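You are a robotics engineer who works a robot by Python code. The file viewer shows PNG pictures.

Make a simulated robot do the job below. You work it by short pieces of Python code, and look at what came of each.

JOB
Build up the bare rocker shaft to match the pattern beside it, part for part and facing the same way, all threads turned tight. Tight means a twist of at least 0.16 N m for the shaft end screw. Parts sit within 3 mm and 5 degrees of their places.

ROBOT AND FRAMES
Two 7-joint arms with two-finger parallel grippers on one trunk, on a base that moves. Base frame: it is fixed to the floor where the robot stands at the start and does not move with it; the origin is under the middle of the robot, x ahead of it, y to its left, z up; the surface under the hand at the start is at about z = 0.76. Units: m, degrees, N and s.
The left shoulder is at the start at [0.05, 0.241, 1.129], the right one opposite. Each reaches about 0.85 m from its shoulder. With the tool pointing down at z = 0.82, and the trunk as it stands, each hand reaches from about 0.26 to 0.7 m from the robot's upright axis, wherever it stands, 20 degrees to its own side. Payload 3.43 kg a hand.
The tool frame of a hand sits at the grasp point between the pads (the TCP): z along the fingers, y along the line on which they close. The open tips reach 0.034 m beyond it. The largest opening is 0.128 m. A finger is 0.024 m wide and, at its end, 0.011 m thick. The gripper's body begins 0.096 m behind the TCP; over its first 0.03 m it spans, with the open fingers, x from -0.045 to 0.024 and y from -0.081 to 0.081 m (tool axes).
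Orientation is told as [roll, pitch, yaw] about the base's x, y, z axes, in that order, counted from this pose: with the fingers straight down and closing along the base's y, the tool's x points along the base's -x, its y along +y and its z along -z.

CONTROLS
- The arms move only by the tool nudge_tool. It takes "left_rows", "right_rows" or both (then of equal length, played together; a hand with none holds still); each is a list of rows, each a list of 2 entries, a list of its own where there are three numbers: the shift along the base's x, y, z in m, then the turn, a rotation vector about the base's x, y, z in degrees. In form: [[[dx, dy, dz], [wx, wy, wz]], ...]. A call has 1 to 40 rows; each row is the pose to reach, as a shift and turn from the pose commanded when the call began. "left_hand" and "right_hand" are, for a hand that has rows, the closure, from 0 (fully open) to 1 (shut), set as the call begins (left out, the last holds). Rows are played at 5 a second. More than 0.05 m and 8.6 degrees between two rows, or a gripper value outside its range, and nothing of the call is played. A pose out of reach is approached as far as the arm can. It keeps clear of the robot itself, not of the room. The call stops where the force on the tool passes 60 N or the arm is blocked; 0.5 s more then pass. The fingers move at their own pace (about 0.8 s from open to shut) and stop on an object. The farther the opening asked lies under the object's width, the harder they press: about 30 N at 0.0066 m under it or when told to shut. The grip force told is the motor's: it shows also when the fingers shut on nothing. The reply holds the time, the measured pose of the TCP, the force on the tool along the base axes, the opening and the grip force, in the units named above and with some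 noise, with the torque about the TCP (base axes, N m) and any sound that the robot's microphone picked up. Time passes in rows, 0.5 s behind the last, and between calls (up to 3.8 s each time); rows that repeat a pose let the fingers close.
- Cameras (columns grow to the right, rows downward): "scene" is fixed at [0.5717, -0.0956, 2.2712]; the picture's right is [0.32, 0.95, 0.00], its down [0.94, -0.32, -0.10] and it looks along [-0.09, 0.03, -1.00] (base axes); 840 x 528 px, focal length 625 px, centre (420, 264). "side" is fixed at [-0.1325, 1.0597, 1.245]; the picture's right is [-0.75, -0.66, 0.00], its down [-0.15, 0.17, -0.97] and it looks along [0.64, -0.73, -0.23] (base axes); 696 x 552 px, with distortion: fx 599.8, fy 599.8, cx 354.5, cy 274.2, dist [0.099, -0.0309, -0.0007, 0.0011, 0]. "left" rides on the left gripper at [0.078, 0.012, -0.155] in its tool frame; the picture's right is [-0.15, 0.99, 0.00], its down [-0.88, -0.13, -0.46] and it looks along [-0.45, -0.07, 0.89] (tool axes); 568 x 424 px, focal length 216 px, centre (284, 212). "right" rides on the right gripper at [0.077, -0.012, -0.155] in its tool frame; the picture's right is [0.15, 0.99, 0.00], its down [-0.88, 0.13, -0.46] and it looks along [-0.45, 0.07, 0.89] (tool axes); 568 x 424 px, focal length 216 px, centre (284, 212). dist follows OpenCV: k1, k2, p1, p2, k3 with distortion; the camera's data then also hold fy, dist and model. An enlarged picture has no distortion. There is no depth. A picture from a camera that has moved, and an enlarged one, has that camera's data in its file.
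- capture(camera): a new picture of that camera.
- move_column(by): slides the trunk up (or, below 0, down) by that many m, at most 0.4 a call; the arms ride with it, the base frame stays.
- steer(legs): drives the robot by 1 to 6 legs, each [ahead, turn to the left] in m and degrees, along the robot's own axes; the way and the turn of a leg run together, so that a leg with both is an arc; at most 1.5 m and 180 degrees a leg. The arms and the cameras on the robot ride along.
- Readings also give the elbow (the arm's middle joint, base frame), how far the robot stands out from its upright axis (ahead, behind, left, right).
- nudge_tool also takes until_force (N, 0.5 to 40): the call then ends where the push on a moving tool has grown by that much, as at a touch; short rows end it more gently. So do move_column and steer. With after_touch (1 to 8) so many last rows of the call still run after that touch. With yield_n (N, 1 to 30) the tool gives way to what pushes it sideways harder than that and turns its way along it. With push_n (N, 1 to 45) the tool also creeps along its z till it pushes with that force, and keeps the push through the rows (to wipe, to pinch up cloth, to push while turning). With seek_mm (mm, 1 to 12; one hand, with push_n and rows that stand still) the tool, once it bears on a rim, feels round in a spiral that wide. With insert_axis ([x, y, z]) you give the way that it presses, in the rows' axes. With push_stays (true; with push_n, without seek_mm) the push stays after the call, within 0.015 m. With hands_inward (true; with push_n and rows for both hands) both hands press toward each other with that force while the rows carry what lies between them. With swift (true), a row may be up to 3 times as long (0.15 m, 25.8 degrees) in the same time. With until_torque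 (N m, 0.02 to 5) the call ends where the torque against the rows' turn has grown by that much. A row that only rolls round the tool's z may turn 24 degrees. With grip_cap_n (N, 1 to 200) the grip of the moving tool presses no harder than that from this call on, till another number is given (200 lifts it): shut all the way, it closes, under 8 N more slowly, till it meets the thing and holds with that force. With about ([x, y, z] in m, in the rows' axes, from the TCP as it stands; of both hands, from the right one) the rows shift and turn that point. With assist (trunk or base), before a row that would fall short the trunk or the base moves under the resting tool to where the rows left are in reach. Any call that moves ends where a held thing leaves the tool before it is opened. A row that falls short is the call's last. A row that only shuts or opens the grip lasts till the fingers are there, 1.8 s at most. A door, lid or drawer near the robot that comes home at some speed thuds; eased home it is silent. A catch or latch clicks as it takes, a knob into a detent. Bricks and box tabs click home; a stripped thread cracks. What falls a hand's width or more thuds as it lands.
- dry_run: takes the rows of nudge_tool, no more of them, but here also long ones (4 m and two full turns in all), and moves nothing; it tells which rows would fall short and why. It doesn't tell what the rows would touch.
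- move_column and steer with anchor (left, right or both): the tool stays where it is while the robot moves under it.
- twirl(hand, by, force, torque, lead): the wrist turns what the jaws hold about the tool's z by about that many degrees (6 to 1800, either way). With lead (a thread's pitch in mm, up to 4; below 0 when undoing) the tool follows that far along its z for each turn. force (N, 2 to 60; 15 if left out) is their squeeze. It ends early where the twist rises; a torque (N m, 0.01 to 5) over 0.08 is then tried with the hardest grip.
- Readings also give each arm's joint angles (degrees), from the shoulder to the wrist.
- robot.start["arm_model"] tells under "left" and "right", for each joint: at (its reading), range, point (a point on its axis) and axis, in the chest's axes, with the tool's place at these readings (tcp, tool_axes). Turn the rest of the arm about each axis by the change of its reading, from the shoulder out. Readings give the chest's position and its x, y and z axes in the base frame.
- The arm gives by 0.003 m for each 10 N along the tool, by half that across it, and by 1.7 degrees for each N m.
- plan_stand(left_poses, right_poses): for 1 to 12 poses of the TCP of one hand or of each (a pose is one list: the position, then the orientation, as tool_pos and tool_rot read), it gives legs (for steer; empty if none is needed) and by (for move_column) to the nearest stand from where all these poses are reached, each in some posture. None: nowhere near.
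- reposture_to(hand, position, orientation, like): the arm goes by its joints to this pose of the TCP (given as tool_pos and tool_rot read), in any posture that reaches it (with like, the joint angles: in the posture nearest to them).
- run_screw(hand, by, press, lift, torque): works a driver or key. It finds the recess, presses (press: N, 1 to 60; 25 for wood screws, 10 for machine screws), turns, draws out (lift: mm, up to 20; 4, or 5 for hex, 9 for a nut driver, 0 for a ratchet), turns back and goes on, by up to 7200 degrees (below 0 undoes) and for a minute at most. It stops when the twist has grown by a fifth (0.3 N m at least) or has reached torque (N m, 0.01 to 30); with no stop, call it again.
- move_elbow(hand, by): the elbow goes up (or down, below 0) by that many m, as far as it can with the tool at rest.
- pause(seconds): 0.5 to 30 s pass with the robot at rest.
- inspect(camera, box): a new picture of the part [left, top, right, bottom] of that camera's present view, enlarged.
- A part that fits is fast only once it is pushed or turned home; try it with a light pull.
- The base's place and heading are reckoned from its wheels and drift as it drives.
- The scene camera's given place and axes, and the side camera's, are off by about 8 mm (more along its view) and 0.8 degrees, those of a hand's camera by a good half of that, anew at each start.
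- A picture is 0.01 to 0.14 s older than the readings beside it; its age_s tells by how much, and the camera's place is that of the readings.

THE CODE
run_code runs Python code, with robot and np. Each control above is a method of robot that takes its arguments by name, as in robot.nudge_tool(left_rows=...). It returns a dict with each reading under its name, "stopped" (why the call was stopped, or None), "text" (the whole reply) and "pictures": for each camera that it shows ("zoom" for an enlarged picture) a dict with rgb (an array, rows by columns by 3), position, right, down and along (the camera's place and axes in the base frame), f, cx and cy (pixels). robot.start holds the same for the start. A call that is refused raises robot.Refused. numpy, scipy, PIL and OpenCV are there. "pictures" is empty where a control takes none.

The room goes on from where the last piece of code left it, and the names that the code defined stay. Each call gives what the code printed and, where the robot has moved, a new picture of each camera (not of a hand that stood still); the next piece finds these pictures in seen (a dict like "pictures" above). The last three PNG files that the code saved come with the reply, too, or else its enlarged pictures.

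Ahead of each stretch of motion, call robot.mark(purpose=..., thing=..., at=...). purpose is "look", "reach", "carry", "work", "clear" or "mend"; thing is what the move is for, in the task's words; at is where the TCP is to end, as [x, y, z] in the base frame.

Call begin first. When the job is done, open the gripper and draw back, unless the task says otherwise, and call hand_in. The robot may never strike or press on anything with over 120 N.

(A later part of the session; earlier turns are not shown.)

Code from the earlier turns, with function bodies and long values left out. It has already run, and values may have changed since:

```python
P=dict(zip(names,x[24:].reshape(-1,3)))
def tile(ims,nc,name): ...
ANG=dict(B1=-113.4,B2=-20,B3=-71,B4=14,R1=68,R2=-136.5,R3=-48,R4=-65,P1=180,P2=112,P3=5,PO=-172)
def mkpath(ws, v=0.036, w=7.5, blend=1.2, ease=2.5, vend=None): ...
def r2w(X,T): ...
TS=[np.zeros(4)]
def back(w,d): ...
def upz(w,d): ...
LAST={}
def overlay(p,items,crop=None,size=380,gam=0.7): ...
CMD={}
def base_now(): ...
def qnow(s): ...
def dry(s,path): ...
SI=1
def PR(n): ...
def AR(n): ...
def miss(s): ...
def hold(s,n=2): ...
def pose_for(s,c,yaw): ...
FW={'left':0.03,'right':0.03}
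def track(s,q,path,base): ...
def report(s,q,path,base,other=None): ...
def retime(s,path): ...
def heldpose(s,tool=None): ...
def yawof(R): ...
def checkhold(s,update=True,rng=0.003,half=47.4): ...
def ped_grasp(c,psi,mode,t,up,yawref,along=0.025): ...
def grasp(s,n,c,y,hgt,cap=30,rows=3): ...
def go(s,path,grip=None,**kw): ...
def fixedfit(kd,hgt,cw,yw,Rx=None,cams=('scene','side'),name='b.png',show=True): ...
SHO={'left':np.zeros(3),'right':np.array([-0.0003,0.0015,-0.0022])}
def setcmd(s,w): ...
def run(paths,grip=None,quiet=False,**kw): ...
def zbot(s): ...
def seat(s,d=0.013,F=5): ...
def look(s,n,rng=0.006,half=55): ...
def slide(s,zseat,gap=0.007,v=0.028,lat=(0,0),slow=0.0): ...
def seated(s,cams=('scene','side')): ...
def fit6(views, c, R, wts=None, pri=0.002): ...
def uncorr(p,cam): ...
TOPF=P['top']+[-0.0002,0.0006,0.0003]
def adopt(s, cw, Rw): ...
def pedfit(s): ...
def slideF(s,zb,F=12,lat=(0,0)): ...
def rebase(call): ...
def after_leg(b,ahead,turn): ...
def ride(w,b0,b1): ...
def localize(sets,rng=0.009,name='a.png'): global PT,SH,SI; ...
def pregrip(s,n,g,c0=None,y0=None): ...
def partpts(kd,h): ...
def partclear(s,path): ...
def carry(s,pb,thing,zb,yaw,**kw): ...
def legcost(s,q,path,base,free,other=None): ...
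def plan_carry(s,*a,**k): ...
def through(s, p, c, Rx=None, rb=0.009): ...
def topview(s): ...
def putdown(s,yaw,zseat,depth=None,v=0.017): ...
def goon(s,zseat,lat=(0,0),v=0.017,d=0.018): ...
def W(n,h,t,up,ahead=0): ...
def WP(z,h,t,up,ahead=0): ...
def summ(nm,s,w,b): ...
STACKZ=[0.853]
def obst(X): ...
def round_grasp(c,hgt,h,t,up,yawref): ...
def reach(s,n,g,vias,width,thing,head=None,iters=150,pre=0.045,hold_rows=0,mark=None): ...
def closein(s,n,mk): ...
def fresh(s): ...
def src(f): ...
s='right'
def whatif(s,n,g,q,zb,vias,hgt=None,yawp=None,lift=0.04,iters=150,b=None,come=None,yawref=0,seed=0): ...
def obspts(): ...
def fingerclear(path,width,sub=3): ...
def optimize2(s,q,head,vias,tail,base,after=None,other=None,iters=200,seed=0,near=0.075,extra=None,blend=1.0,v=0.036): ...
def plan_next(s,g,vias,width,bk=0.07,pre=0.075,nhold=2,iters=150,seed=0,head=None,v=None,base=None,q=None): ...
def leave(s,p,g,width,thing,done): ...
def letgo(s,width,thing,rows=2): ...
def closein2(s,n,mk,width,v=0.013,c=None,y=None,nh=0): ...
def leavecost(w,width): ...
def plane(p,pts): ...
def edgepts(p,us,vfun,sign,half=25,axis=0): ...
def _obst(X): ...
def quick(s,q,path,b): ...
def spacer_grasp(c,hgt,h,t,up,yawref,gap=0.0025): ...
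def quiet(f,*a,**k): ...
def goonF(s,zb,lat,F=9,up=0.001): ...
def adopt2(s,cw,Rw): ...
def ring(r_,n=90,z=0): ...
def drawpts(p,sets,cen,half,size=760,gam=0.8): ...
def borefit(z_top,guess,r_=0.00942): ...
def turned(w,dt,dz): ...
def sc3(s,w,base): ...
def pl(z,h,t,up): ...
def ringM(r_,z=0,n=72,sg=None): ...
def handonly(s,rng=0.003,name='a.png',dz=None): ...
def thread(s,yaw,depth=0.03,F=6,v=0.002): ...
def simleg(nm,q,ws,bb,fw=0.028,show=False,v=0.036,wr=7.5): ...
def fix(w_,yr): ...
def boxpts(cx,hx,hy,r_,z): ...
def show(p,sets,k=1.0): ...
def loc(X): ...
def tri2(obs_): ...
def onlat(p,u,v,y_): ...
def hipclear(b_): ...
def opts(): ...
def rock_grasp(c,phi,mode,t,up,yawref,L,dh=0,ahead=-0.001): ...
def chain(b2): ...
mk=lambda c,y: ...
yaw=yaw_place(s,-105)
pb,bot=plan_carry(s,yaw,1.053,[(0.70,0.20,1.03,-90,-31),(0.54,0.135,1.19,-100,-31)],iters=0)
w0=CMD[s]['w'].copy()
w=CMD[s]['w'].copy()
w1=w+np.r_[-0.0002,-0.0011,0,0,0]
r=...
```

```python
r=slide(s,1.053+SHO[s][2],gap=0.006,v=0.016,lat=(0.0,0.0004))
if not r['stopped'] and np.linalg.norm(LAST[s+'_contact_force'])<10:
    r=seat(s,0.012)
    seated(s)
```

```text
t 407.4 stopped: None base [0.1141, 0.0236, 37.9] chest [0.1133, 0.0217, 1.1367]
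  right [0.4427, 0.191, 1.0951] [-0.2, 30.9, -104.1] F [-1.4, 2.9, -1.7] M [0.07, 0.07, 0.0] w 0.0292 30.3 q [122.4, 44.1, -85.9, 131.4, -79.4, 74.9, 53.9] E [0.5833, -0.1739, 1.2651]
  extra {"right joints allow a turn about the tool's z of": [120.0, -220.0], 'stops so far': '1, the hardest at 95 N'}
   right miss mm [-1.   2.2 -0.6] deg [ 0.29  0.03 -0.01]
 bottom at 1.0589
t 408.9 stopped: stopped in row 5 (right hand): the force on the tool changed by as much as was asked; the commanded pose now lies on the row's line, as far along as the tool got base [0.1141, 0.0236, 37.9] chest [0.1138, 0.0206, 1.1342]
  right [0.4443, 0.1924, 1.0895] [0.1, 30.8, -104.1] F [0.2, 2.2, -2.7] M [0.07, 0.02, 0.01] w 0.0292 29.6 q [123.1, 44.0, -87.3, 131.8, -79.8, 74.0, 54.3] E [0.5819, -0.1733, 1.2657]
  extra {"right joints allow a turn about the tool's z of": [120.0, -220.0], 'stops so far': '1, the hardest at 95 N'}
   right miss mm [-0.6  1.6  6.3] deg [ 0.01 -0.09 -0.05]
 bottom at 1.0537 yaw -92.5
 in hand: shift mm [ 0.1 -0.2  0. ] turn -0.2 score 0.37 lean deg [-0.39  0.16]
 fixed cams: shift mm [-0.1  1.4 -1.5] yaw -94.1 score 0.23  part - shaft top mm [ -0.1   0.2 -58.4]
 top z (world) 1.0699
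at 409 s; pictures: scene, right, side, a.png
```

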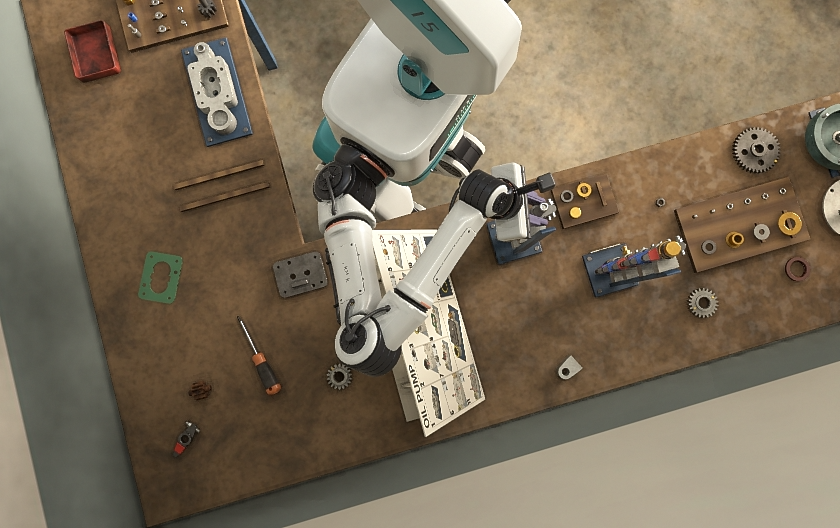

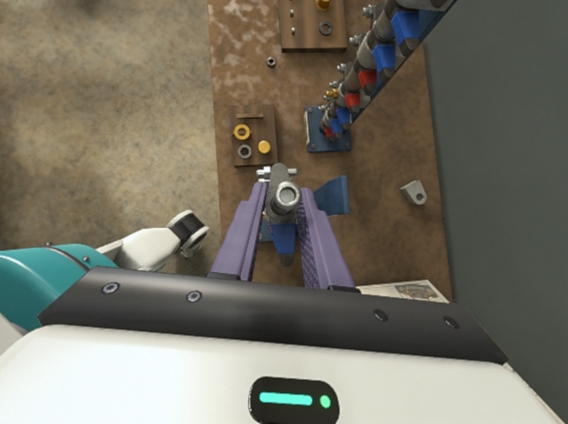

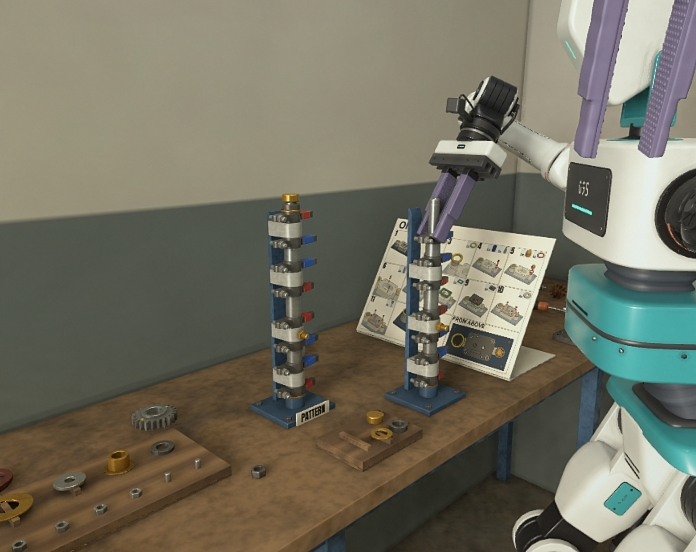

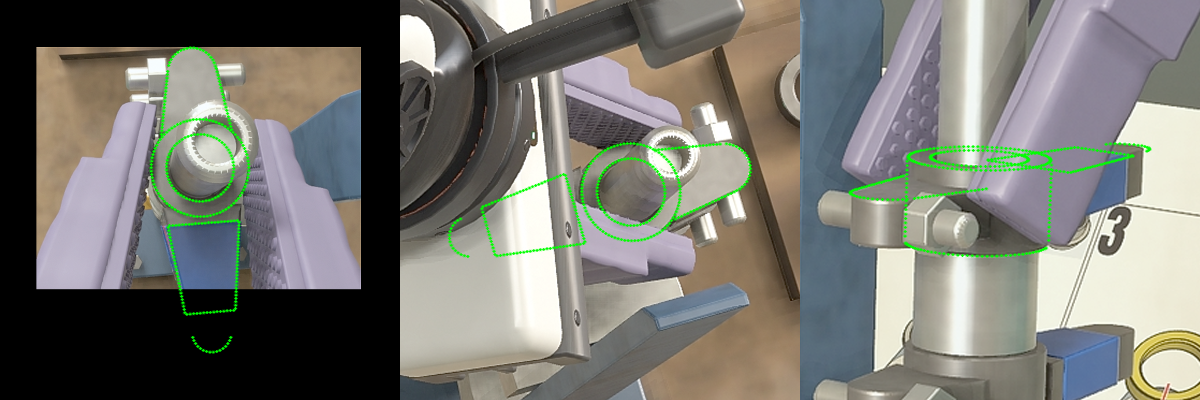

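```python
STACKZ[0]=1.071
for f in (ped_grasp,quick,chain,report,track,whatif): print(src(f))
print(PR('P2'),AR('P2'),qnow(s),base_now())
```

```text
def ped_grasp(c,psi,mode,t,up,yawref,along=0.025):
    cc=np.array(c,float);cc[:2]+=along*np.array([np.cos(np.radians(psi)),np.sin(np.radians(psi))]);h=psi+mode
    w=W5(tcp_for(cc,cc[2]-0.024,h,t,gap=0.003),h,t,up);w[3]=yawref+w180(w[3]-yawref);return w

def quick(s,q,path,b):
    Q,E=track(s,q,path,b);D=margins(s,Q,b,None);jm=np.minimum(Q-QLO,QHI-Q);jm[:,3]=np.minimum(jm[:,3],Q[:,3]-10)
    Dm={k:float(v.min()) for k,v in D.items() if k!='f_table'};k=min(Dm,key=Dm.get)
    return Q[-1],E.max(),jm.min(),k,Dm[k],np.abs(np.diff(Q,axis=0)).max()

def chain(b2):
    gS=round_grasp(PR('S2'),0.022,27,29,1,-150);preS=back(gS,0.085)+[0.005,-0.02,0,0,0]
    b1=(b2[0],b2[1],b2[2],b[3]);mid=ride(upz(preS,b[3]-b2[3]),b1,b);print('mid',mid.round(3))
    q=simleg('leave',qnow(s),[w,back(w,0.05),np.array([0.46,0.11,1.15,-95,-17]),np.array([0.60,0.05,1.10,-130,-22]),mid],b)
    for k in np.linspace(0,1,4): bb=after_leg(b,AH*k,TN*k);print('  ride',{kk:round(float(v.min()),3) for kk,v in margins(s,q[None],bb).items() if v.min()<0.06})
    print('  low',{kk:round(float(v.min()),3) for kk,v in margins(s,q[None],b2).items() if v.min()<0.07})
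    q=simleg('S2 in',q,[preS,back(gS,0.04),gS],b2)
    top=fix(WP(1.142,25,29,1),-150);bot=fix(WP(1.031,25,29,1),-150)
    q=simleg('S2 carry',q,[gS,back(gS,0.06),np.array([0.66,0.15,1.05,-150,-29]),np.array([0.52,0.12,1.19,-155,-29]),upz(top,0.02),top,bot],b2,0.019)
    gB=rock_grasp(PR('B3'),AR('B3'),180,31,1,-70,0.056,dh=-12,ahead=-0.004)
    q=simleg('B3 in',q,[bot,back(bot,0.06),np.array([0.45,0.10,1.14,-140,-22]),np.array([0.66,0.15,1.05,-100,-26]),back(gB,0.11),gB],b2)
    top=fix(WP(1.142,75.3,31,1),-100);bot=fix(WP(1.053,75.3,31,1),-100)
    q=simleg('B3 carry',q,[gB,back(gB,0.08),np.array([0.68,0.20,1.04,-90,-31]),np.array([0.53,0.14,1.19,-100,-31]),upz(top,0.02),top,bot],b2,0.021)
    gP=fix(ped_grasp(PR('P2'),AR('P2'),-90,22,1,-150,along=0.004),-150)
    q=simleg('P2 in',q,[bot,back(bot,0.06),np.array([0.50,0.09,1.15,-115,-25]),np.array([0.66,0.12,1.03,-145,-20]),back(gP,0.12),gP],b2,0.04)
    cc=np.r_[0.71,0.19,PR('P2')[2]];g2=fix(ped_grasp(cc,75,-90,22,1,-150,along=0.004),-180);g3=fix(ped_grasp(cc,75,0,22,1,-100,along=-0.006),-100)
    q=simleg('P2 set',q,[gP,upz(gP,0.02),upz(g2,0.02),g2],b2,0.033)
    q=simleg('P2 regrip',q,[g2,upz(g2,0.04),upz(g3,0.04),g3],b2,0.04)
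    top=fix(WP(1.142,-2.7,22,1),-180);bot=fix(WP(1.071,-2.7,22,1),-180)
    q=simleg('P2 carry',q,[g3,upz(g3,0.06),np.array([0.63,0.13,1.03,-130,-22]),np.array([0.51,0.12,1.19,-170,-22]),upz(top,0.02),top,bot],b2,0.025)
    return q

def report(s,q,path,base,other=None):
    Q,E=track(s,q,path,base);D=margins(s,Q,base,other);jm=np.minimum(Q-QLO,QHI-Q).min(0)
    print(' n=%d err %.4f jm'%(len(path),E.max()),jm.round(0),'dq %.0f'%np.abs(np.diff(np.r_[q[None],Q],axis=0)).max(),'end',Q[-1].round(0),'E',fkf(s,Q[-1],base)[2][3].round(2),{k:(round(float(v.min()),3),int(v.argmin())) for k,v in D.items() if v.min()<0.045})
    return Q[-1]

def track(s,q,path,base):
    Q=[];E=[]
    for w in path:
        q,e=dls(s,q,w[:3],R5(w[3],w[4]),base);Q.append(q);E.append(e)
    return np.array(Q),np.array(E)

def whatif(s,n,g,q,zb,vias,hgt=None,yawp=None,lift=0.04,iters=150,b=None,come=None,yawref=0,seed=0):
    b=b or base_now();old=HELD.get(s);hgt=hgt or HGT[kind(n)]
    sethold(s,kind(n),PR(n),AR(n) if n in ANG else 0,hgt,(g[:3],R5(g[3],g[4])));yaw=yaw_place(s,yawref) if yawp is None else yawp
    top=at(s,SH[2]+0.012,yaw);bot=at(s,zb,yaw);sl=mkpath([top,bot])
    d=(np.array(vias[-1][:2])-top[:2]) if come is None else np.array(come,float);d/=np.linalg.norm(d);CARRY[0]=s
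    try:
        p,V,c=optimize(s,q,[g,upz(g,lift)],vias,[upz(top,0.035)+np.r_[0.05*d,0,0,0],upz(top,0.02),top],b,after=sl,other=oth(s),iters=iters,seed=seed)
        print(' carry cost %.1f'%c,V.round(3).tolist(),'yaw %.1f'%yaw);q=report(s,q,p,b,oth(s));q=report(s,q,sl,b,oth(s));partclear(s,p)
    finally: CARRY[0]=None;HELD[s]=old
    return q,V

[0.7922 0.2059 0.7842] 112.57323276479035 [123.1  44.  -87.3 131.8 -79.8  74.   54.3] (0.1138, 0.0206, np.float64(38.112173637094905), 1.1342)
at 409 s; pictures: none, as the robot has not moved
```

```python
b=base_now();w=CMD[s]['w'].copy()
gP=fix(ped_grasp(PR('P2'),AR('P2'),-90,22,1,-150,along=0.004),-150);print(gP)
FW[s]=0.04
pin=mkpath([w,back(w,0.06),np.array([0.50,0.09,1.15,-115,-25]),np.array([0.66,0.12,1.03,-145,-20]),back(gP,0.12),gP])
qP=report(s,qnow(s),pin,b)
res=[]
for cx,cy in ((0.71,0.19),(0.72,0.23),(0.70,0.25),(0.73,0.27),(0.68,0.23),(0.70,0.29),(0.73,0.21)):
  for ps in (60,75,90,112):
    cc=np.r_[cx,cy,PR('P2')[2]];g2=fix(ped_grasp(cc,ps,-90,22,1,-150,along=0.004),-180);g3=fix(ped_grasp(cc,ps,0,22,1,-100,along=-0.006),-100)
    top=fix(WP(1.142,-2.7,22,1),-180)
    pa=mkpath([gP,upz(gP,0.02),upz(g2,0.02),g2,upz(g2,0.04),upz(g3,0.04),g3,upz(g3,0.06),np.array([0.64,0.17,1.04,-135,-22])])
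    q,e,jm,k,dm,dq=quick(s,qP,pa,b);print(cx,cy,ps,'err %.4f jm %.0f %s %.3f dq %.0f'%(e,jm,k,dm,dq))
```

```text
[   0.7865    0.2079    0.7993 -157.4268  -22.    ]
 n=21 err 0.0006 jm [ 40.  56.  38.  13.  59.  24. 107.] dq 5 end [  88.   33. -109.   70. -105.   58.   61.] E [ 0.61 -0.09  1.12] {'f_shaft': (0.01, 2), 'f_post': (-0.018, 0), 'a_board': (0.043, 20), 'f_table': (0.001, 20), 'h_wall': (0.044, 20), 'f_wall': (0.044, 20)}
0.71 0.19 60 err 0.0007 jm 32 h_pattern 0.042 dq 9
0.71 0.19 75 err 0.0006 jm 36 a_board 0.038 dq 11
0.71 0.19 90 err 0.0003 jm 36 a_board 0.033 dq 12
0.71 0.19 112 err 0.0007 jm 36 a_board 0.026 dq 12
0.72 0.23 60 err 0.0007 jm 33 h_pattern 0.004 dq 9
0.72 0.23 75 err 0.0007 jm 35 h_pattern 0.014 dq 10
0.72 0.23 90 err 0.0006 jm 35 h_pattern 0.027 dq 12
0.72 0.23 112 err 0.0006 jm 35 a_board 0.027 dq 12
0.7 0.25 60 err 0.0007 jm 32 h_pattern -0.016 dq 9
0.7 0.25 75 err 0.0007 jm 35 h_pattern -0.012 dq 10
0.7 0.25 90 err 0.0006 jm 35 h_pattern 0.008 dq 11
0.7 0.25 112 err 0.0006 jm 35 h_pattern 0.028 dq 12
0.73 0.27 60 err 0.0007 jm 30 h_pattern -0.031 dq 9
0.73 0.27 75 err 0.0007 jm 34 h_pattern -0.012 dq 10
0.73 0.27 90 err 0.0007 jm 34 h_pattern -0.006 dq 12
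0.73 0.27 112 err 0.0005 jm 33 h_pattern 0.018 dq 13
0.68 0.23 60 err 0.0006 jm 31 h_pattern -0.006 dq 9
0.68 0.23 75 err 0.0006 jm 35 h_pattern 0.008 dq 10
0.68 0.23 90 err 0.0006 jm 36 h_pattern 0.026 dq 11
0.68 0.23 112 err 0.0006 jm 36 a_board 0.035 dq 12
0.7 0.29 60 err 0.0006 jm 27 h_pattern -0.055 dq 9
0.7 0.29 75 err 0.0006 jm 33 h_pattern -0.032 dq 10
0.7 0.29 90 err 0.0007 jm 34 h_pattern -0.030 dq 11
0.7 0.29 112 err 0.0006 jm 34 h_pattern -0.011 dq 12
0.73 0.21 60 err 0.0007 jm 34 h_pattern 0.024 dq 9
0.73 0.21 75 err 0.0005 jm 35 h_pattern 0.036 dq 11
0.73 0.21 90 err 0.0006 jm 35 a_board 0.032 dq 12
0.73 0.21 112 err 0.0007 jm 35 a_board 0.028 dq 12
at 409 s; pictures: none, as the robot has not moved
```

```python
mk=lambda c,y: fix(ped_grasp(c,y,-90,22,1,-150,along=0.004),-150)
g=mk(PR('P2'),AR('P2'))
p=plan_next(s,g,[(0.52,0.085,1.15,-118,-25),(0.66,0.12,1.03,-145,-21)],0.034,iters=0,head=[w,back(w,0.04),back(w,0.07)+np.r_[0.004,-0.02,0,0,0]],nhold=3,v=[0.012,0.02,0.032,0.036,0.036,0.025])
print((fingerclear(p[:18],0.034,2)*1000).round(0).T);print(np.round(p,3));print(dry(s,np.r_[p,g[None]]))
```

```text
cost 7.5 [[0.52, 0.085, 1.15, -118.0, -25.0], [0.66, 0.12, 1.03, -145.0, -21.0]]
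 n=28 err 0.0007 jm [ 39.  56.  38.  12.  59.  23. 107.] dq 5 end [  88.   33. -109.   70. -105.   58.   61.] E [ 0.61 -0.09  1.12] {'f_shaft': (-0.004, 0), 'f_post': (-0.015, 0), 'a_board': (0.042, 27), 'f_table': (0.001, 27), 'h_wall': (0.044, 27)}
 finger gap mm [ 3.  3.  3.  4.  5.  5.  6.  6.  6.  6.  8. 12. 17. 22. 28. 33. 42. 45. 49. 52. 59. 65. 74. 81. 87.]
[[  6.   6.   6.   6.   6.   6.   6.   6.   6.   6.   6.   6.   6.   6.   9.  12.  17.  22.  28.  33.  42.  52.  63.  74.  86.  97. 105. 107. 102.  98.  96.  95.  96.  98. 101.]
 [  3.   3.   3.   3.   3.   3.   3.   4.   5.   5.   6.   6.   7.   7.   8.  13.  19.  26.  34.  42.  44.  45.  49.  52.  59.  65.  74.  81.  87.  91.  82.  74.  70.  67.  69.]]
[[   0.445    0.189    1.091 -103.995  -30.733]
 [   0.445    0.189    1.091 -103.995  -30.733]
 [   0.445    0.189    1.091 -103.995  -30.733]
 [   0.444    0.188    1.093 -103.995  -30.733]
 [   0.444    0.184    1.099 -103.995  -30.733]
 [   0.442    0.178    1.108 -103.995  -30.733]
 [   0.441    0.171    1.119 -103.998  -30.732]
 [   0.441    0.161    1.129 -104.054  -30.709]
 [   0.443    0.148    1.139 -104.49   -30.53 ]
 [   0.452    0.132    1.146 -106.118  -29.865]
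 [   0.471    0.117    1.149 -109.412  -28.531]
 [   0.496    0.102    1.148 -113.767  -26.868]
 [   0.522    0.094    1.14  -118.503  -25.381]
 [   0.548    0.094    1.124 -123.412  -24.295]
 [   0.574    0.099    1.104 -128.41   -23.468]
 [   0.6      0.105    1.081 -133.422  -22.718]
 [   0.626    0.112    1.059 -138.335  -22.017]
 [   0.65     0.12     1.036 -142.809  -21.489]
 [   0.671    0.132    1.011 -146.441  -21.292]
 [   0.691    0.145    0.986 -149.354  -21.375]
 [   0.709    0.16     0.96  -151.977  -21.563]
 [   0.726    0.174    0.934 -154.397  -21.756]
 [   0.741    0.186    0.91  -156.238  -21.904]
 [   0.753    0.193    0.887 -157.131  -21.976]
 [   0.759    0.196    0.873 -157.37   -21.995]
 [   0.761    0.197    0.869 -157.427  -22.   ]]
every row is in reach
at 409 s; pictures: scene, side
```

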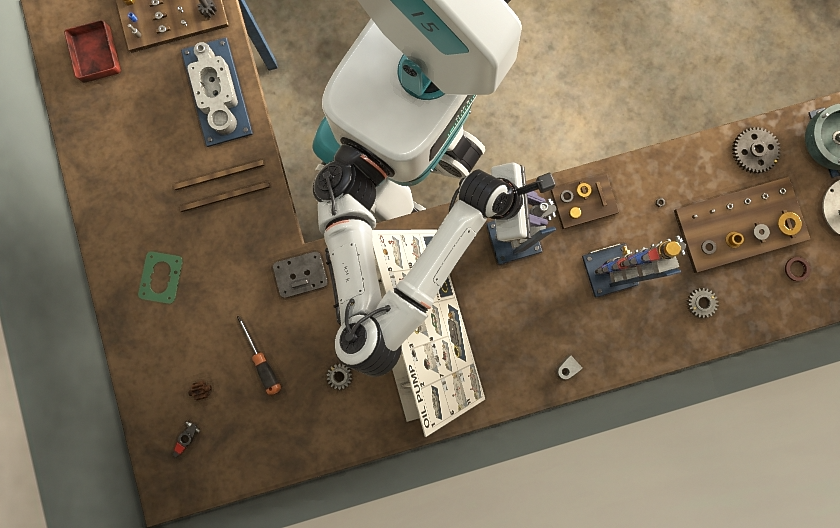

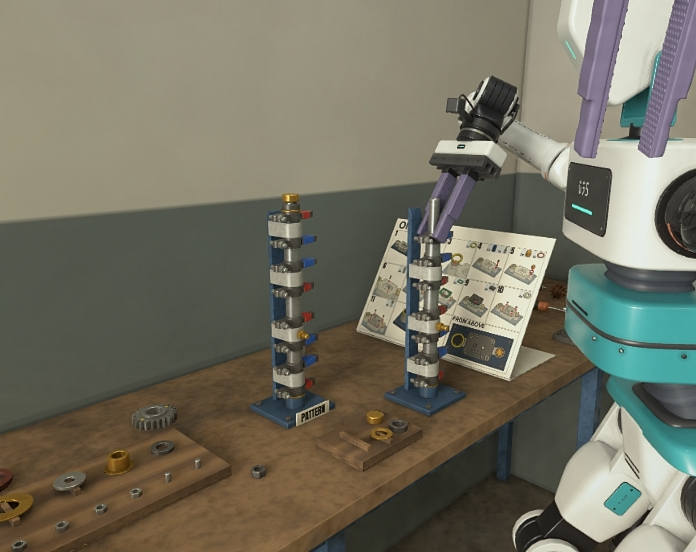

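```python
r=leave(s,p,g,0.034,'last pedestal','blue rocker arm')
if r and not r['stopped']:
    _=fixedfit('B',0.018,np.r_[TOPF[:2],1.070],-93);import shutil;shutil.copy('b.png','c.png')
    c,y=look(s,'P2',half=70)
```

```text
26 every row is in reach
t 415.1 stopped: None base [0.1141, 0.0236, 37.9] chest [0.115, 0.0203, 1.138]
  right [0.76, 0.1963, 0.866] [-0.1, 21.8, -157.6] F [0.3, 0.8, 0.3] M [0.03, 0.03, -0.01] w 0.034 0.2 q [94.2, 38.6, -106.1, 82.2, -105.0, 66.5, 64.7] E [0.6141, -0.1205, 1.1516]
  extra {"right joints allow a turn about the tool's z of": [110.0, -240.0], 'stops so far': '1, the hardest at 95 N'}
   right miss mm [ 1.1  0.3 -1.8] deg [ 0.02  0.15 -0.2 ]
 fixed cams: shift mm [ 0.  -0.4 -0.1] yaw -92.7 score 0.43  part - shaft top mm [ -0.2   0.2 -58.4]
  P2 seen vs map mm [1.5 0.5 0. ] yaw +0.7 score 0.79
at 415 s; pictures: scene, right, side, c.png, b.png
```

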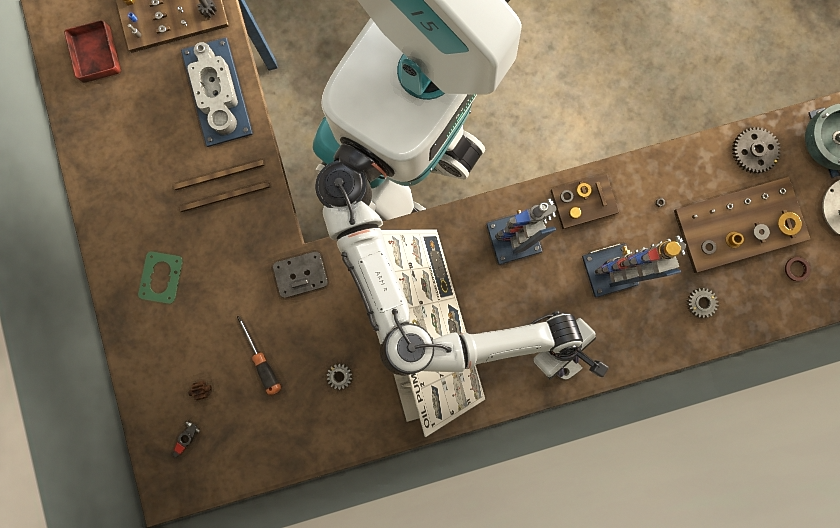

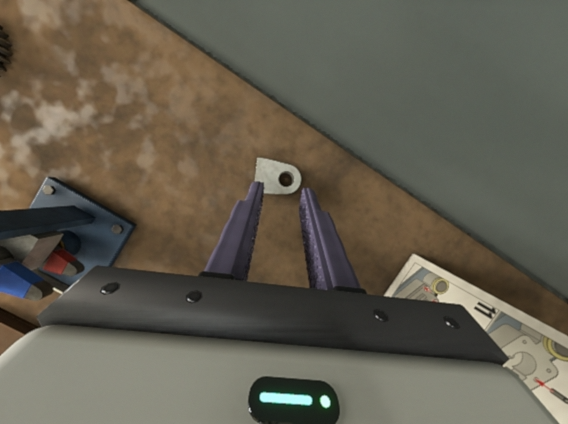

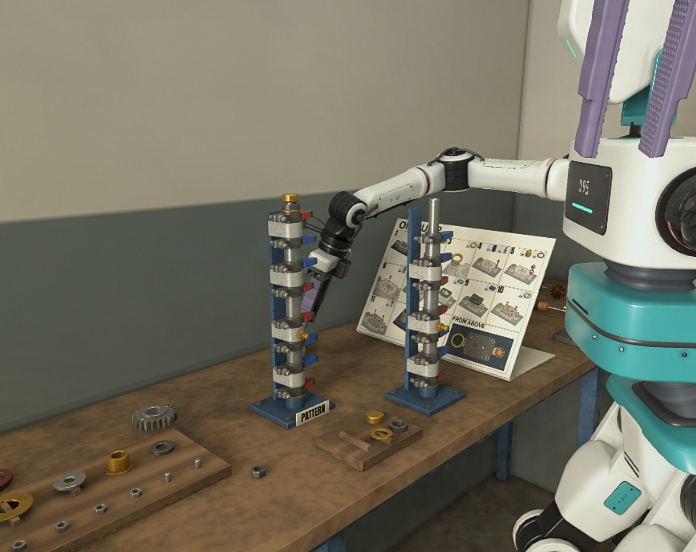

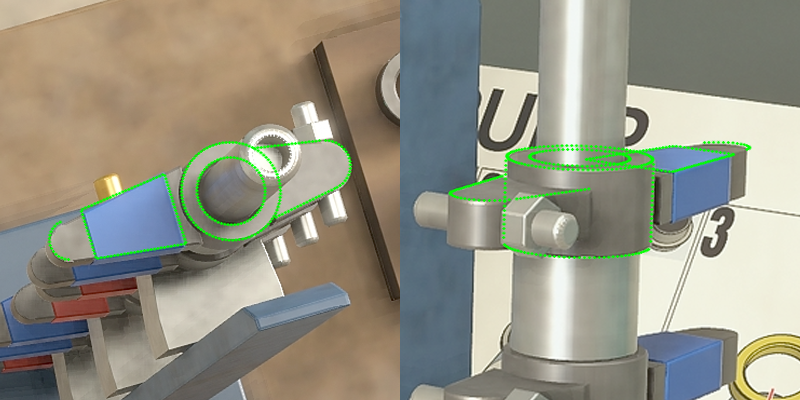

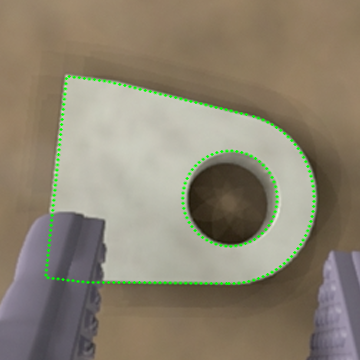

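```python
mk=lambda c,y: fix(ped_grasp(c,y,-90,22,1,-150,along=0.009),-150)
res=closein2(s,'P2',mk,0.068,c=c,y=y,v=0.012)
if res: c,y=res
```

```text
n=10 err 0.0002 jm [ 76.  56.  40.  62.  58.  49. 107.] dq 2 end [  86.   33. -107.   69. -106.   59.   60.] E [ 0.61 -0.09  1.12] {'a_board': (0.043, 8), 'f_table': (0.002, 8)}
10 rows
t 417.3 stopped: None base [0.1141, 0.0236, 37.9] chest [0.115, 0.0204, 1.138]
  right [0.7829, 0.2132, 0.7992] [0.4, 22.0, -157.0] F [0.2, -0.6, 0.4] M [0.01, 0.01, 0.02] w 0.0682 0.0 q [86.0, 32.4, -106.7, 69.4, -106.9, 59.0, 60.8] E [0.6075, -0.0899, 1.1147]
  extra {"right joints allow a turn about the tool's z of": [110.0, -230.0], 'stops so far': '1, the hardest at 95 N'}
   right miss mm [-1.   1.5 -1.6] deg [-0.12 -0.19 -0.28]
 seen vs planned mm [-0.7 -0.6  0. ] yaw -0.5 score 0.72  hand off (along, closing, up) [ 0.3 -2.1 -0.3] [-0.3 -0.1]
at 417 s; pictures: scene, right, side, a.png
```

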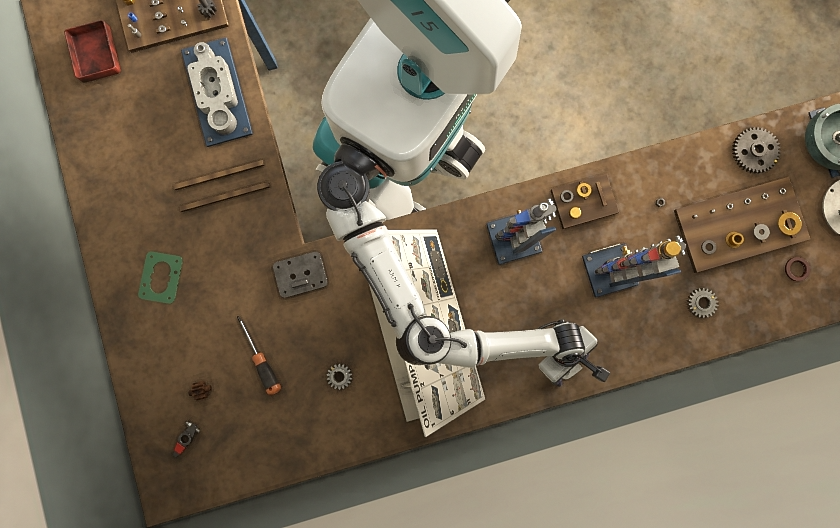

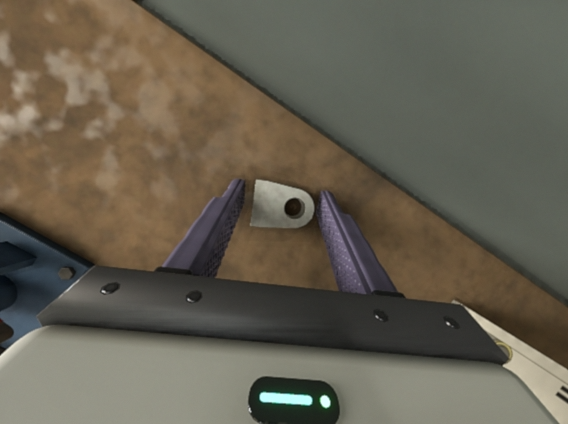

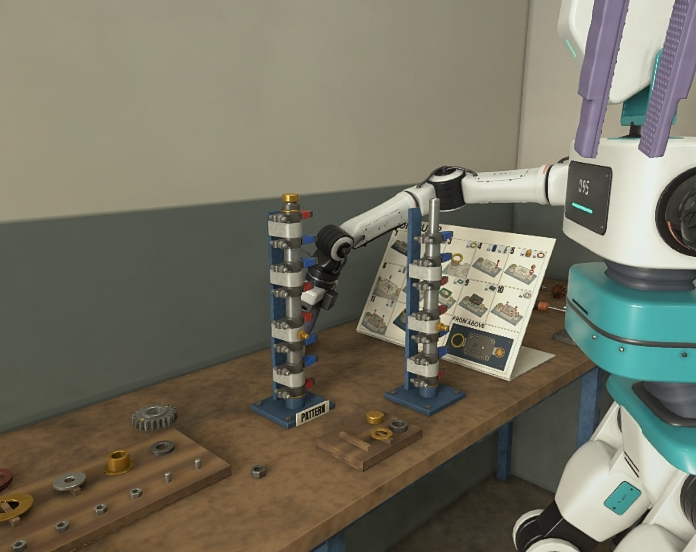

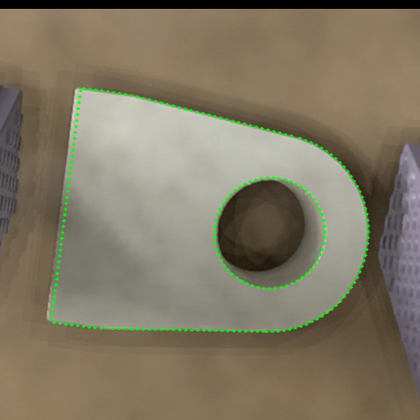

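```python
grasp(s,'P2',c,y,0.024,cap=200)
w=CMD[s]['w'].copy();c0,R0=heldpose(s);m=miss(s);m[3:]=0
cc=np.r_[0.715,0.195,c0[2]];yw=w[3]+(75-yawof(R0))
e=pose_for(s,cc,yw)-m;e[4]=w[4];print(w,e)
pth=mkpath([w,upz(w,0.016),upz(e,0.016),upz(e,0.003)],v=[0.008,0.016,0.006],blend=0.8)
FW[s]=0.033;report(s,qnow(s),pth,base_now());print(np.round(pth,4));print(dry(s,pth))
```

```text
t 418.7 stopped: None base [0.1141, 0.0236, 37.9] chest [0.115, 0.0204, 1.138]
  right [0.783, 0.2131, 0.7992] [0.3, 22.0, -157.0] F [0.6, 0.5, 0.9] M [0.01, 0.01, -0.02] w 0.052 29.5 q [85.9, 32.5, -106.7, 69.4, -107.0, 59.0, 60.8] E [0.6097, -0.0904, 1.1129]
  extra {"right joints allow a turn about the tool's z of": [110.0, -230.0], 'stops so far': '1, the hardest at 95 N'}
   right miss mm [-1.   1.5 -1.6] deg [-0.05 -0.2  -0.29]
 on closing moved mm [-0.4  1.7  0. ] turn -0.0 score 0.72
 cl mm [-0.8  9.3 15.6] tau -22.16 dyaw 90.29
[   0.7852    0.2127    0.8006 -156.7246  -22.    ] [   0.7133    0.2038    0.8006 -194.4216  -22.    ]
 n=12 err 0.0003 jm [81. 50. 40. 66. 54. 37. 63.] dq 10 end [  87.   27. -107.   77. -110.   78.  109.] E [ 0.6  -0.06  1.12] {'h_pattern': (0.039, 11), 'a_board': (0.042, 0), 'f_table': (0.004, 0)}
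[[   0.7852    0.2127    0.8021 -156.7442  -22.    ]
 [   0.7849    0.2127    0.8066 -156.8909  -22.    ]
 [   0.7824    0.2124    0.8126 -158.1668  -22.    ]
 [   0.7743    0.2114    0.8158 -162.4288  -22.    ]
 [   0.7617    0.2098    0.8165 -169.0575  -22.    ]
 [   0.7479    0.2081    0.8166 -176.2695  -22.    ]
 [   0.7342    0.2064    0.8165 -183.446   -22.    ]
 [   0.7221    0.2049    0.8158 -189.7832  -22.    ]
 [   0.7152    0.204     0.8129 -193.4151  -22.    ]
 [   0.7135    0.2038    0.8081 -194.3247  -22.    ]
 [   0.7133    0.2038    0.8047 -194.4112  -22.    ]
 [   0.7133    0.2038    0.8036 -194.4216  -22.    ]]
every row is in reach
at 419 s; pictures: scene, right, side, a.png
```

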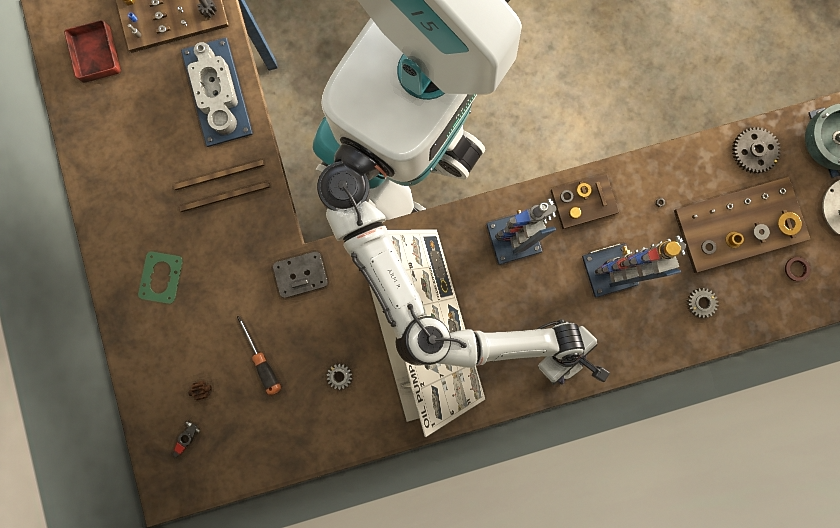

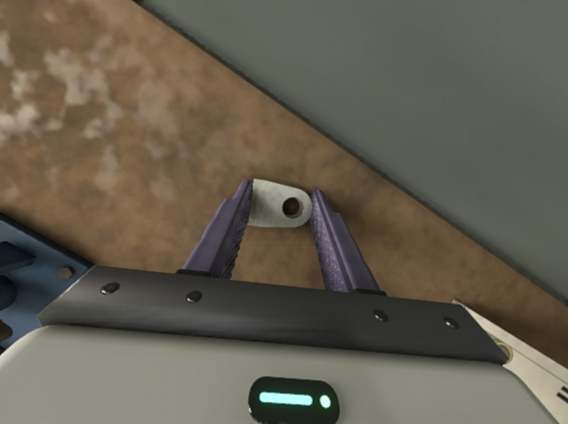

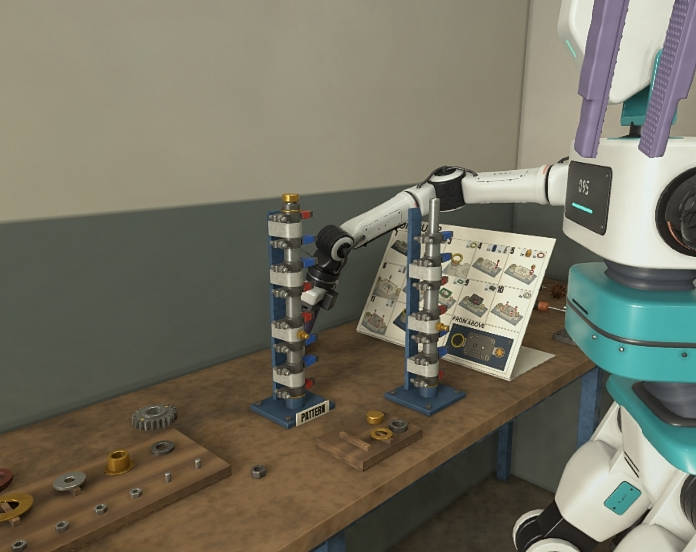

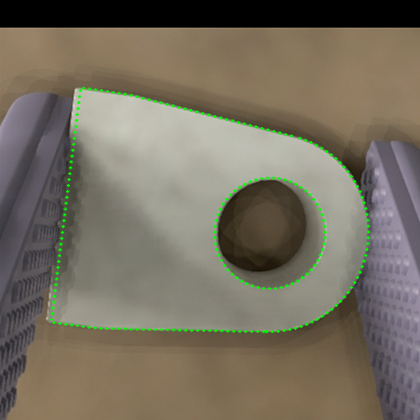

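```python
robot.mark(purpose='carry',thing='last pedestal (away from the wall, to grip it for fitting)',at=e[:3].round(4).tolist())
r=go(s,pth)
if not r['stopped']:
    w=CMD[s]['w'].copy()
    r=run({s:np.array([upz(w,-z) for z in (0.0015,0.003,0.0045,0.006)])},until_force=4)
    print(zbot(s))
    cf,yf,Rx,p_=checkhold(s,False,half=70);print(cf,yf)
    tile([overlay(p_,[('P',cf,yf,Rx)],size=400)],1,'a.png')
```

```text
t 421.4 stopped: None base [0.1141, 0.0235, 37.9] chest [0.114, 0.022, 1.1417]
  right [0.7131, 0.2075, 0.8006] [0.3, 21.9, 165.6] F [1.1, -0.5, -1.9] M [-0.02, 0.03, -0.01] w 0.052 30.1 q [86.2, 25.6, -107.1, 75.7, -110.5, 77.3, 109.0] E [0.6018, -0.0527, 1.1163]
  extra {"right joints allow a turn about the tool's z of": [70.0, -280.0], 'stops so far': '1, the hardest at 95 N'}
   right miss mm [-1.7  3.  -1.8] deg [-0.2   0.17 -0.11]
t 423.0 stopped: stopped in row 4 (right hand): the force on the tool changed by as much as was asked; the commanded pose now lies on the row's line, as far along as the tool got base [0.1141, 0.0236, 37.9] chest [0.1139, 0.0219, 1.1417]
  right [0.7131, 0.2062, 0.799] [0.2, 22.0, 165.6] F [0.2, -0.3, 0.2] M [0.0, -0.04, -0.05] w 0.052 29.7 q [86.0, 25.6, -107.2, 75.7, -110.8, 77.1, 109.1] E [0.6011, -0.0538, 1.1159]
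  extra {"right joints allow a turn about the tool's z of": [70.0, -280.0], 'stops so far': '1, the hardest at 95 N'}
   right miss mm [-1.1  2.7  1.9] deg [-0.17  0.08 -0.17]
0.7608017747976121
 in hand: shift mm [-0.   0.1  0. ] turn 0.4 score 0.77 lean deg [0.21 0.01]
[0.7148 0.1963 0.7848] 75.49046755237943
at 423 s; pictures: scene, right, side, a.png
```

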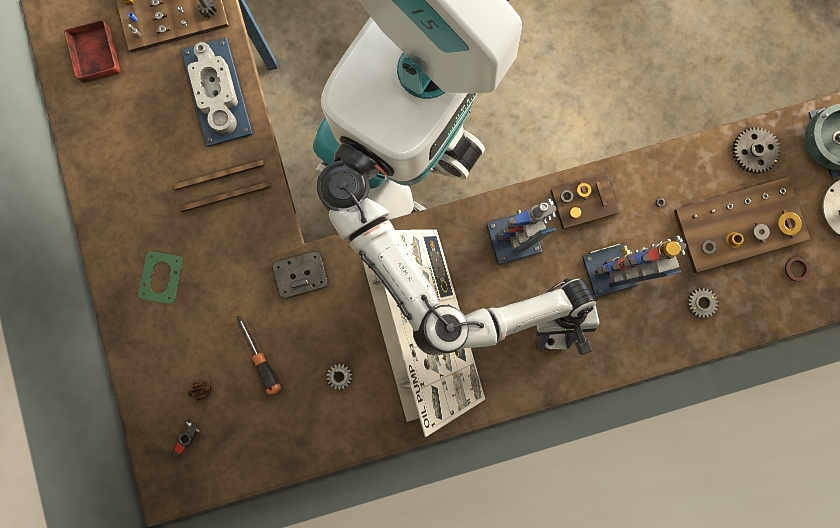

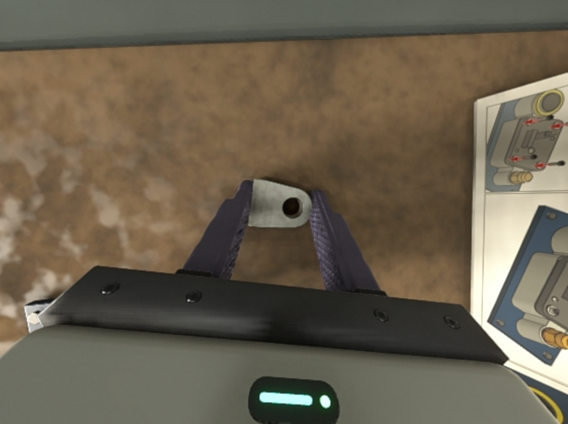

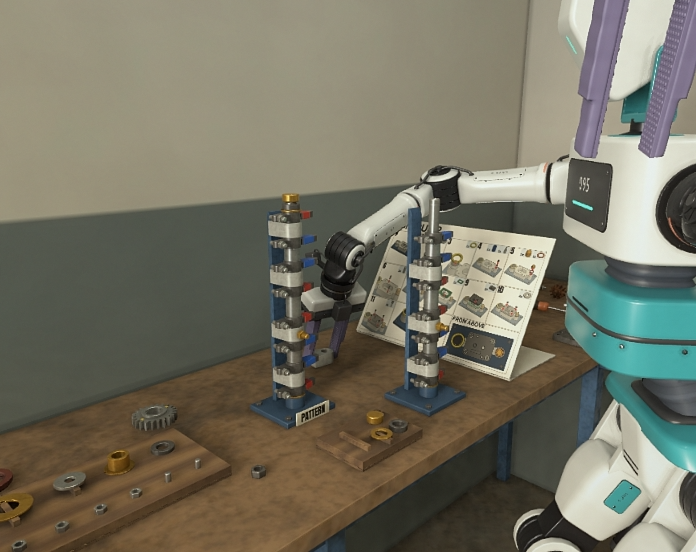

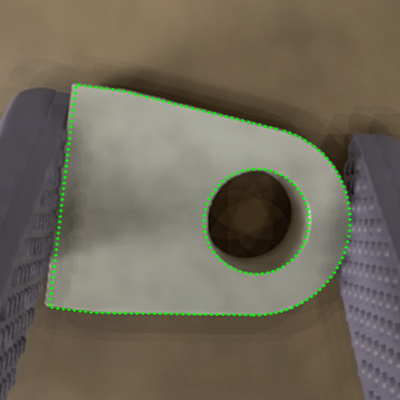

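```python
cf[2]=0.7842;P['P2']=r2w(cf,TS[SI]);ANG['P2']=yf+np.degrees(TS[SI][3]);print(PR('P2'),AR('P2'))
mk=lambda c,y: fix(ped_grasp(c,y,0,22,1,-100,along=-0.012),-100)
g=mk(PR('P2'),AR('P2'));w=CMD[s]['w'].copy();pre=back(g,0.045);pre[2]=w[2]+0.042
a1=upz(w,0.042)
pth=mkpath([w,a1,pre],v=[0.013,0.02],blend=0.7);pth=retime(s,pth);FW[s]=0.037
report(s,qnow(s),np.r_[pth,mkpath([pre,g])],base_now());print(np.round(pth,4));print(dry(s,np.r_[pth,g[None]]))
```

```text
[0.7148 0.1963 0.7842] 75.49046755237943
 n=21 err 0.0003 jm [77. 50. 39. 47. 52. 35. 63.] dq 11 end [  87.   49. -108.   88.  -93.   48.    3.] E [ 0.61 -0.18  1.12] {'h_pattern': (0.039, 0), 'a_board': (0.021, 20), 'f_table': (0.001, 20)}
[[   0.7133    0.2038    0.8021 -194.4216  -22.    ]
 [   0.7133    0.2038    0.8098 -194.4213  -22.    ]
 [   0.7133    0.2038    0.8219 -194.3919  -22.    ]
 [   0.7132    0.2035    0.8335 -193.7253  -22.    ]
 [   0.713     0.2019    0.8401 -190.159   -22.    ]
 [   0.7124    0.199     0.8414 -183.5618  -22.    ]
 [   0.7119    0.1957    0.8415 -176.2351  -22.    ]
 [   0.7113    0.1925    0.8415 -168.8713  -22.    ]
 [   0.7108    0.1892    0.8415 -161.5073  -22.    ]
 [   0.7102    0.186     0.8415 -154.1432  -22.    ]
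 [   0.7096    0.1827    0.8415 -146.7792  -22.    ]
 [   0.7091    0.1794    0.8415 -139.4151  -22.    ]
 [   0.7085    0.1762    0.8415 -132.0511  -22.    ]
 [   0.7079    0.1729    0.8415 -124.687   -22.    ]
 [   0.7074    0.1696    0.8415 -117.323   -22.    ]
 [   0.7069    0.1665    0.8415 -110.3419  -22.    ]
 [   0.7065    0.1646    0.8415 -105.9529  -22.    ]
 [   0.7064    0.164     0.8415 -104.5095  -22.    ]]
every row is in reach
at 423 s; pictures: scene, side
```

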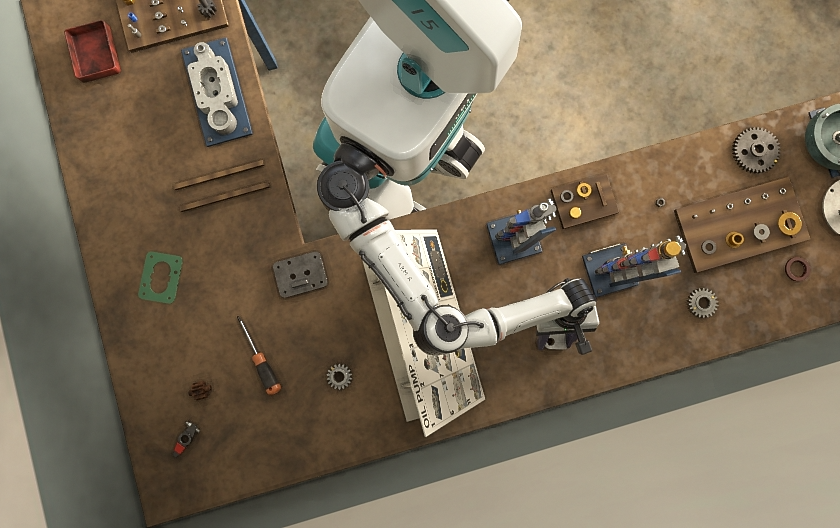

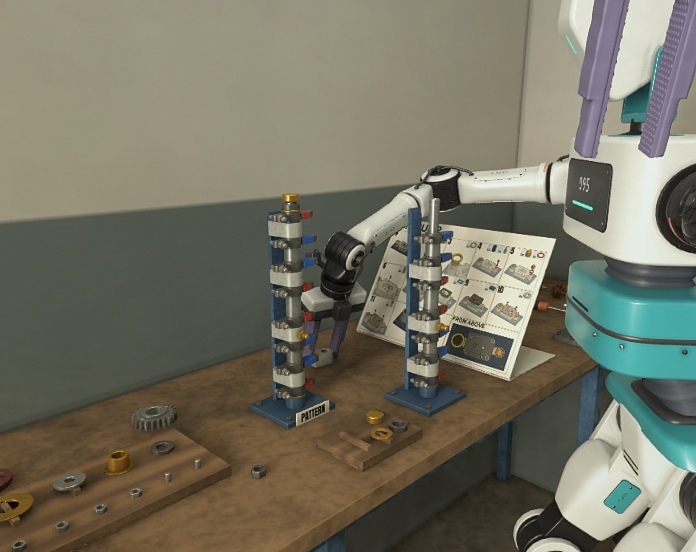

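```python
q0=qnow(s);b=base_now()
for t in (14,17,20,22):
    g_=fix(ped_grasp(PR('P2'),AR('P2'),0,t,1,-100,along=-0.012),-100);pre=back(g_,0.045);pre[2]=w[2]+0.042
    print('tilt',t);q=report(s,q0,mkpath([w,a1,pre,g_]),b)
    top=fix(WP(1.142,-2.7,t,1),-180);bot=fix(WP(1.071,-2.7,t,1),-180)
    q=report(s,q,mkpath([g_,upz(g_,0.06),np.array([0.63,0.13,1.03,-130,-t]),np.array([0.51,0.12,1.19,-170,-t]),upz(top,0.02),top,bot]),b)
```

```text
tilt 14
 n=17 err 0.0005 jm [78. 50. 40. 53. 53. 37. 63.] dq 10 end [  86.   43. -105.   82.  -91.   58.    1.] E [ 0.61 -0.15  1.12] {'h_pattern': (0.039, 0), 'a_board': (0.032, 16), 'f_table': (-0.0, 16)}
 n=21 err 0.0008 jm [33. 42. 42. 32. 74.  9. 48.] dq 10 end [132.  19. -97. 105. -62.  95. 124.] E [ 0.53 -0.06  1.34] {'f_shaft': (0.009, 17), 'f_post': (-0.001, 20), 'a_board': (0.035, 0), 'f_table': (0.007, 0)}
tilt 17
 n=17 err 0.0005 jm [78. 50. 40. 51. 53. 37. 63.] dq 10 end [  86.   45. -106.   84.  -91.   54.    2.] E [ 0.61 -0.16  1.12] {'h_pattern': (0.039, 0), 'a_board': (0.027, 16), 'f_table': (0.0, 16)}
 n=21 err 0.0005 jm [32. 40. 41. 29. 73.  9. 47.] dq 10 end [133.  17. -97. 106. -63.  96. 125.] E [ 0.52 -0.06  1.34] {'f_shaft': (0.01, 17), 'f_post': (-0.001, 20), 'a_board': (0.03, 0), 'f_table': (0.007, 0)}
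tilt 20
 n=17 err 0.0007 jm [78. 50. 39. 49. 53. 37. 63.] dq 10 end [  87.   47. -107.   86.  -92.   50.    3.] E [ 0.61 -0.17  1.12] {'h_pattern': (0.039, 0), 'a_board': (0.023, 16), 'f_table': (0.001, 16)}
 n=21 err 0.0005 jm [31. 39. 40. 27. 72. 10. 45.] dq 10 end [134.  16. -98. 107. -64.  96. 127.] E [ 0.52 -0.05  1.35] {'f_shaft': (0.01, 17), 'f_post': (-0.0, 20), 'a_board': (0.026, 0), 'f_table': (0.008, 0)}
tilt 22
 n=17 err 0.0007 jm [77. 50. 39. 47. 52. 37. 63.] dq 11 end [  87.   49. -108.   88.  -93.   48.    3.] E [ 0.61 -0.18  1.12] {'h_pattern': (0.039, 0), 'a_board': (0.021, 16), 'f_table': (0.001, 16)}
 n=21 err 0.0005 jm [31. 38. 39. 25. 71. 10. 44.] dq 10 end [134.  15. -98. 108. -65.  96. 128.] E [ 0.51 -0.05  1.35] {'f_shaft': (0.01, 17), 'f_post': (-0.0, 20), 'a_board': (0.025, 0), 'f_table': (0.008, 0)}
at 423 s; pictures: none, as the robot has not moved
```

```python
mk=lambda c,y: fix(ped_grasp(c,y,0,17,1,-100,along=-0.012),-100)
g=mk(PR('P2'),AR('P2'));pre=back(g,0.045);pre[2]=w[2]+0.042
pth=retime(s,mkpath([w,a1,pre],v=[0.013,0.02],blend=0.7));pth=np.r_[hold(s,3),pth]
r=leave(s,pth,g,0.062,'last pedestal','')
if r and not r['stopped']:
    c,y=look(s,'P2',half=70)
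    FW[s]=0.033;report(s,qnow(s),mkpath([CMD[s]['w'],mk(c,y)]),base_now())
```

```text
21 every row is in reach
t 428.2 stopped: None base [0.1141, 0.0236, 37.9] chest [0.1145, 0.0208, 1.1439]
  right [0.7045, 0.1694, 0.8391] [0.0, 17.2, -104.6] F [1.4, -0.4, -0.1] M [-0.01, 0.0, 0.04] w 0.0622 0.1 q [89.1, 49.0, -103.0, 89.4, -91.7, 59.3, 3.7] E [0.6108, -0.1757, 1.1351]
  extra {"right joints allow a turn about the tool's z of": [160.0, -170.0], 'stops so far': '1, the hardest at 95 N'}
   right miss mm [-1.7  1.8 -0.1] deg [ 0.03 -0.19 -0.24]
  P2 seen vs map mm [0.8 0.6 0. ] yaw -0.2 score 0.75
 n=3 err 0.0006 jm [ 82.  68.  43.  56.  71.  57. 169.] dq 3 end [  85.   45. -104.   84.  -93.   55.    2.] E [ 0.61 -0.16  1.12] {'a_board': (0.024, 2), 'f_table': (0.0, 2)}
at 428 s; pictures: scene, right, side, b.png
```

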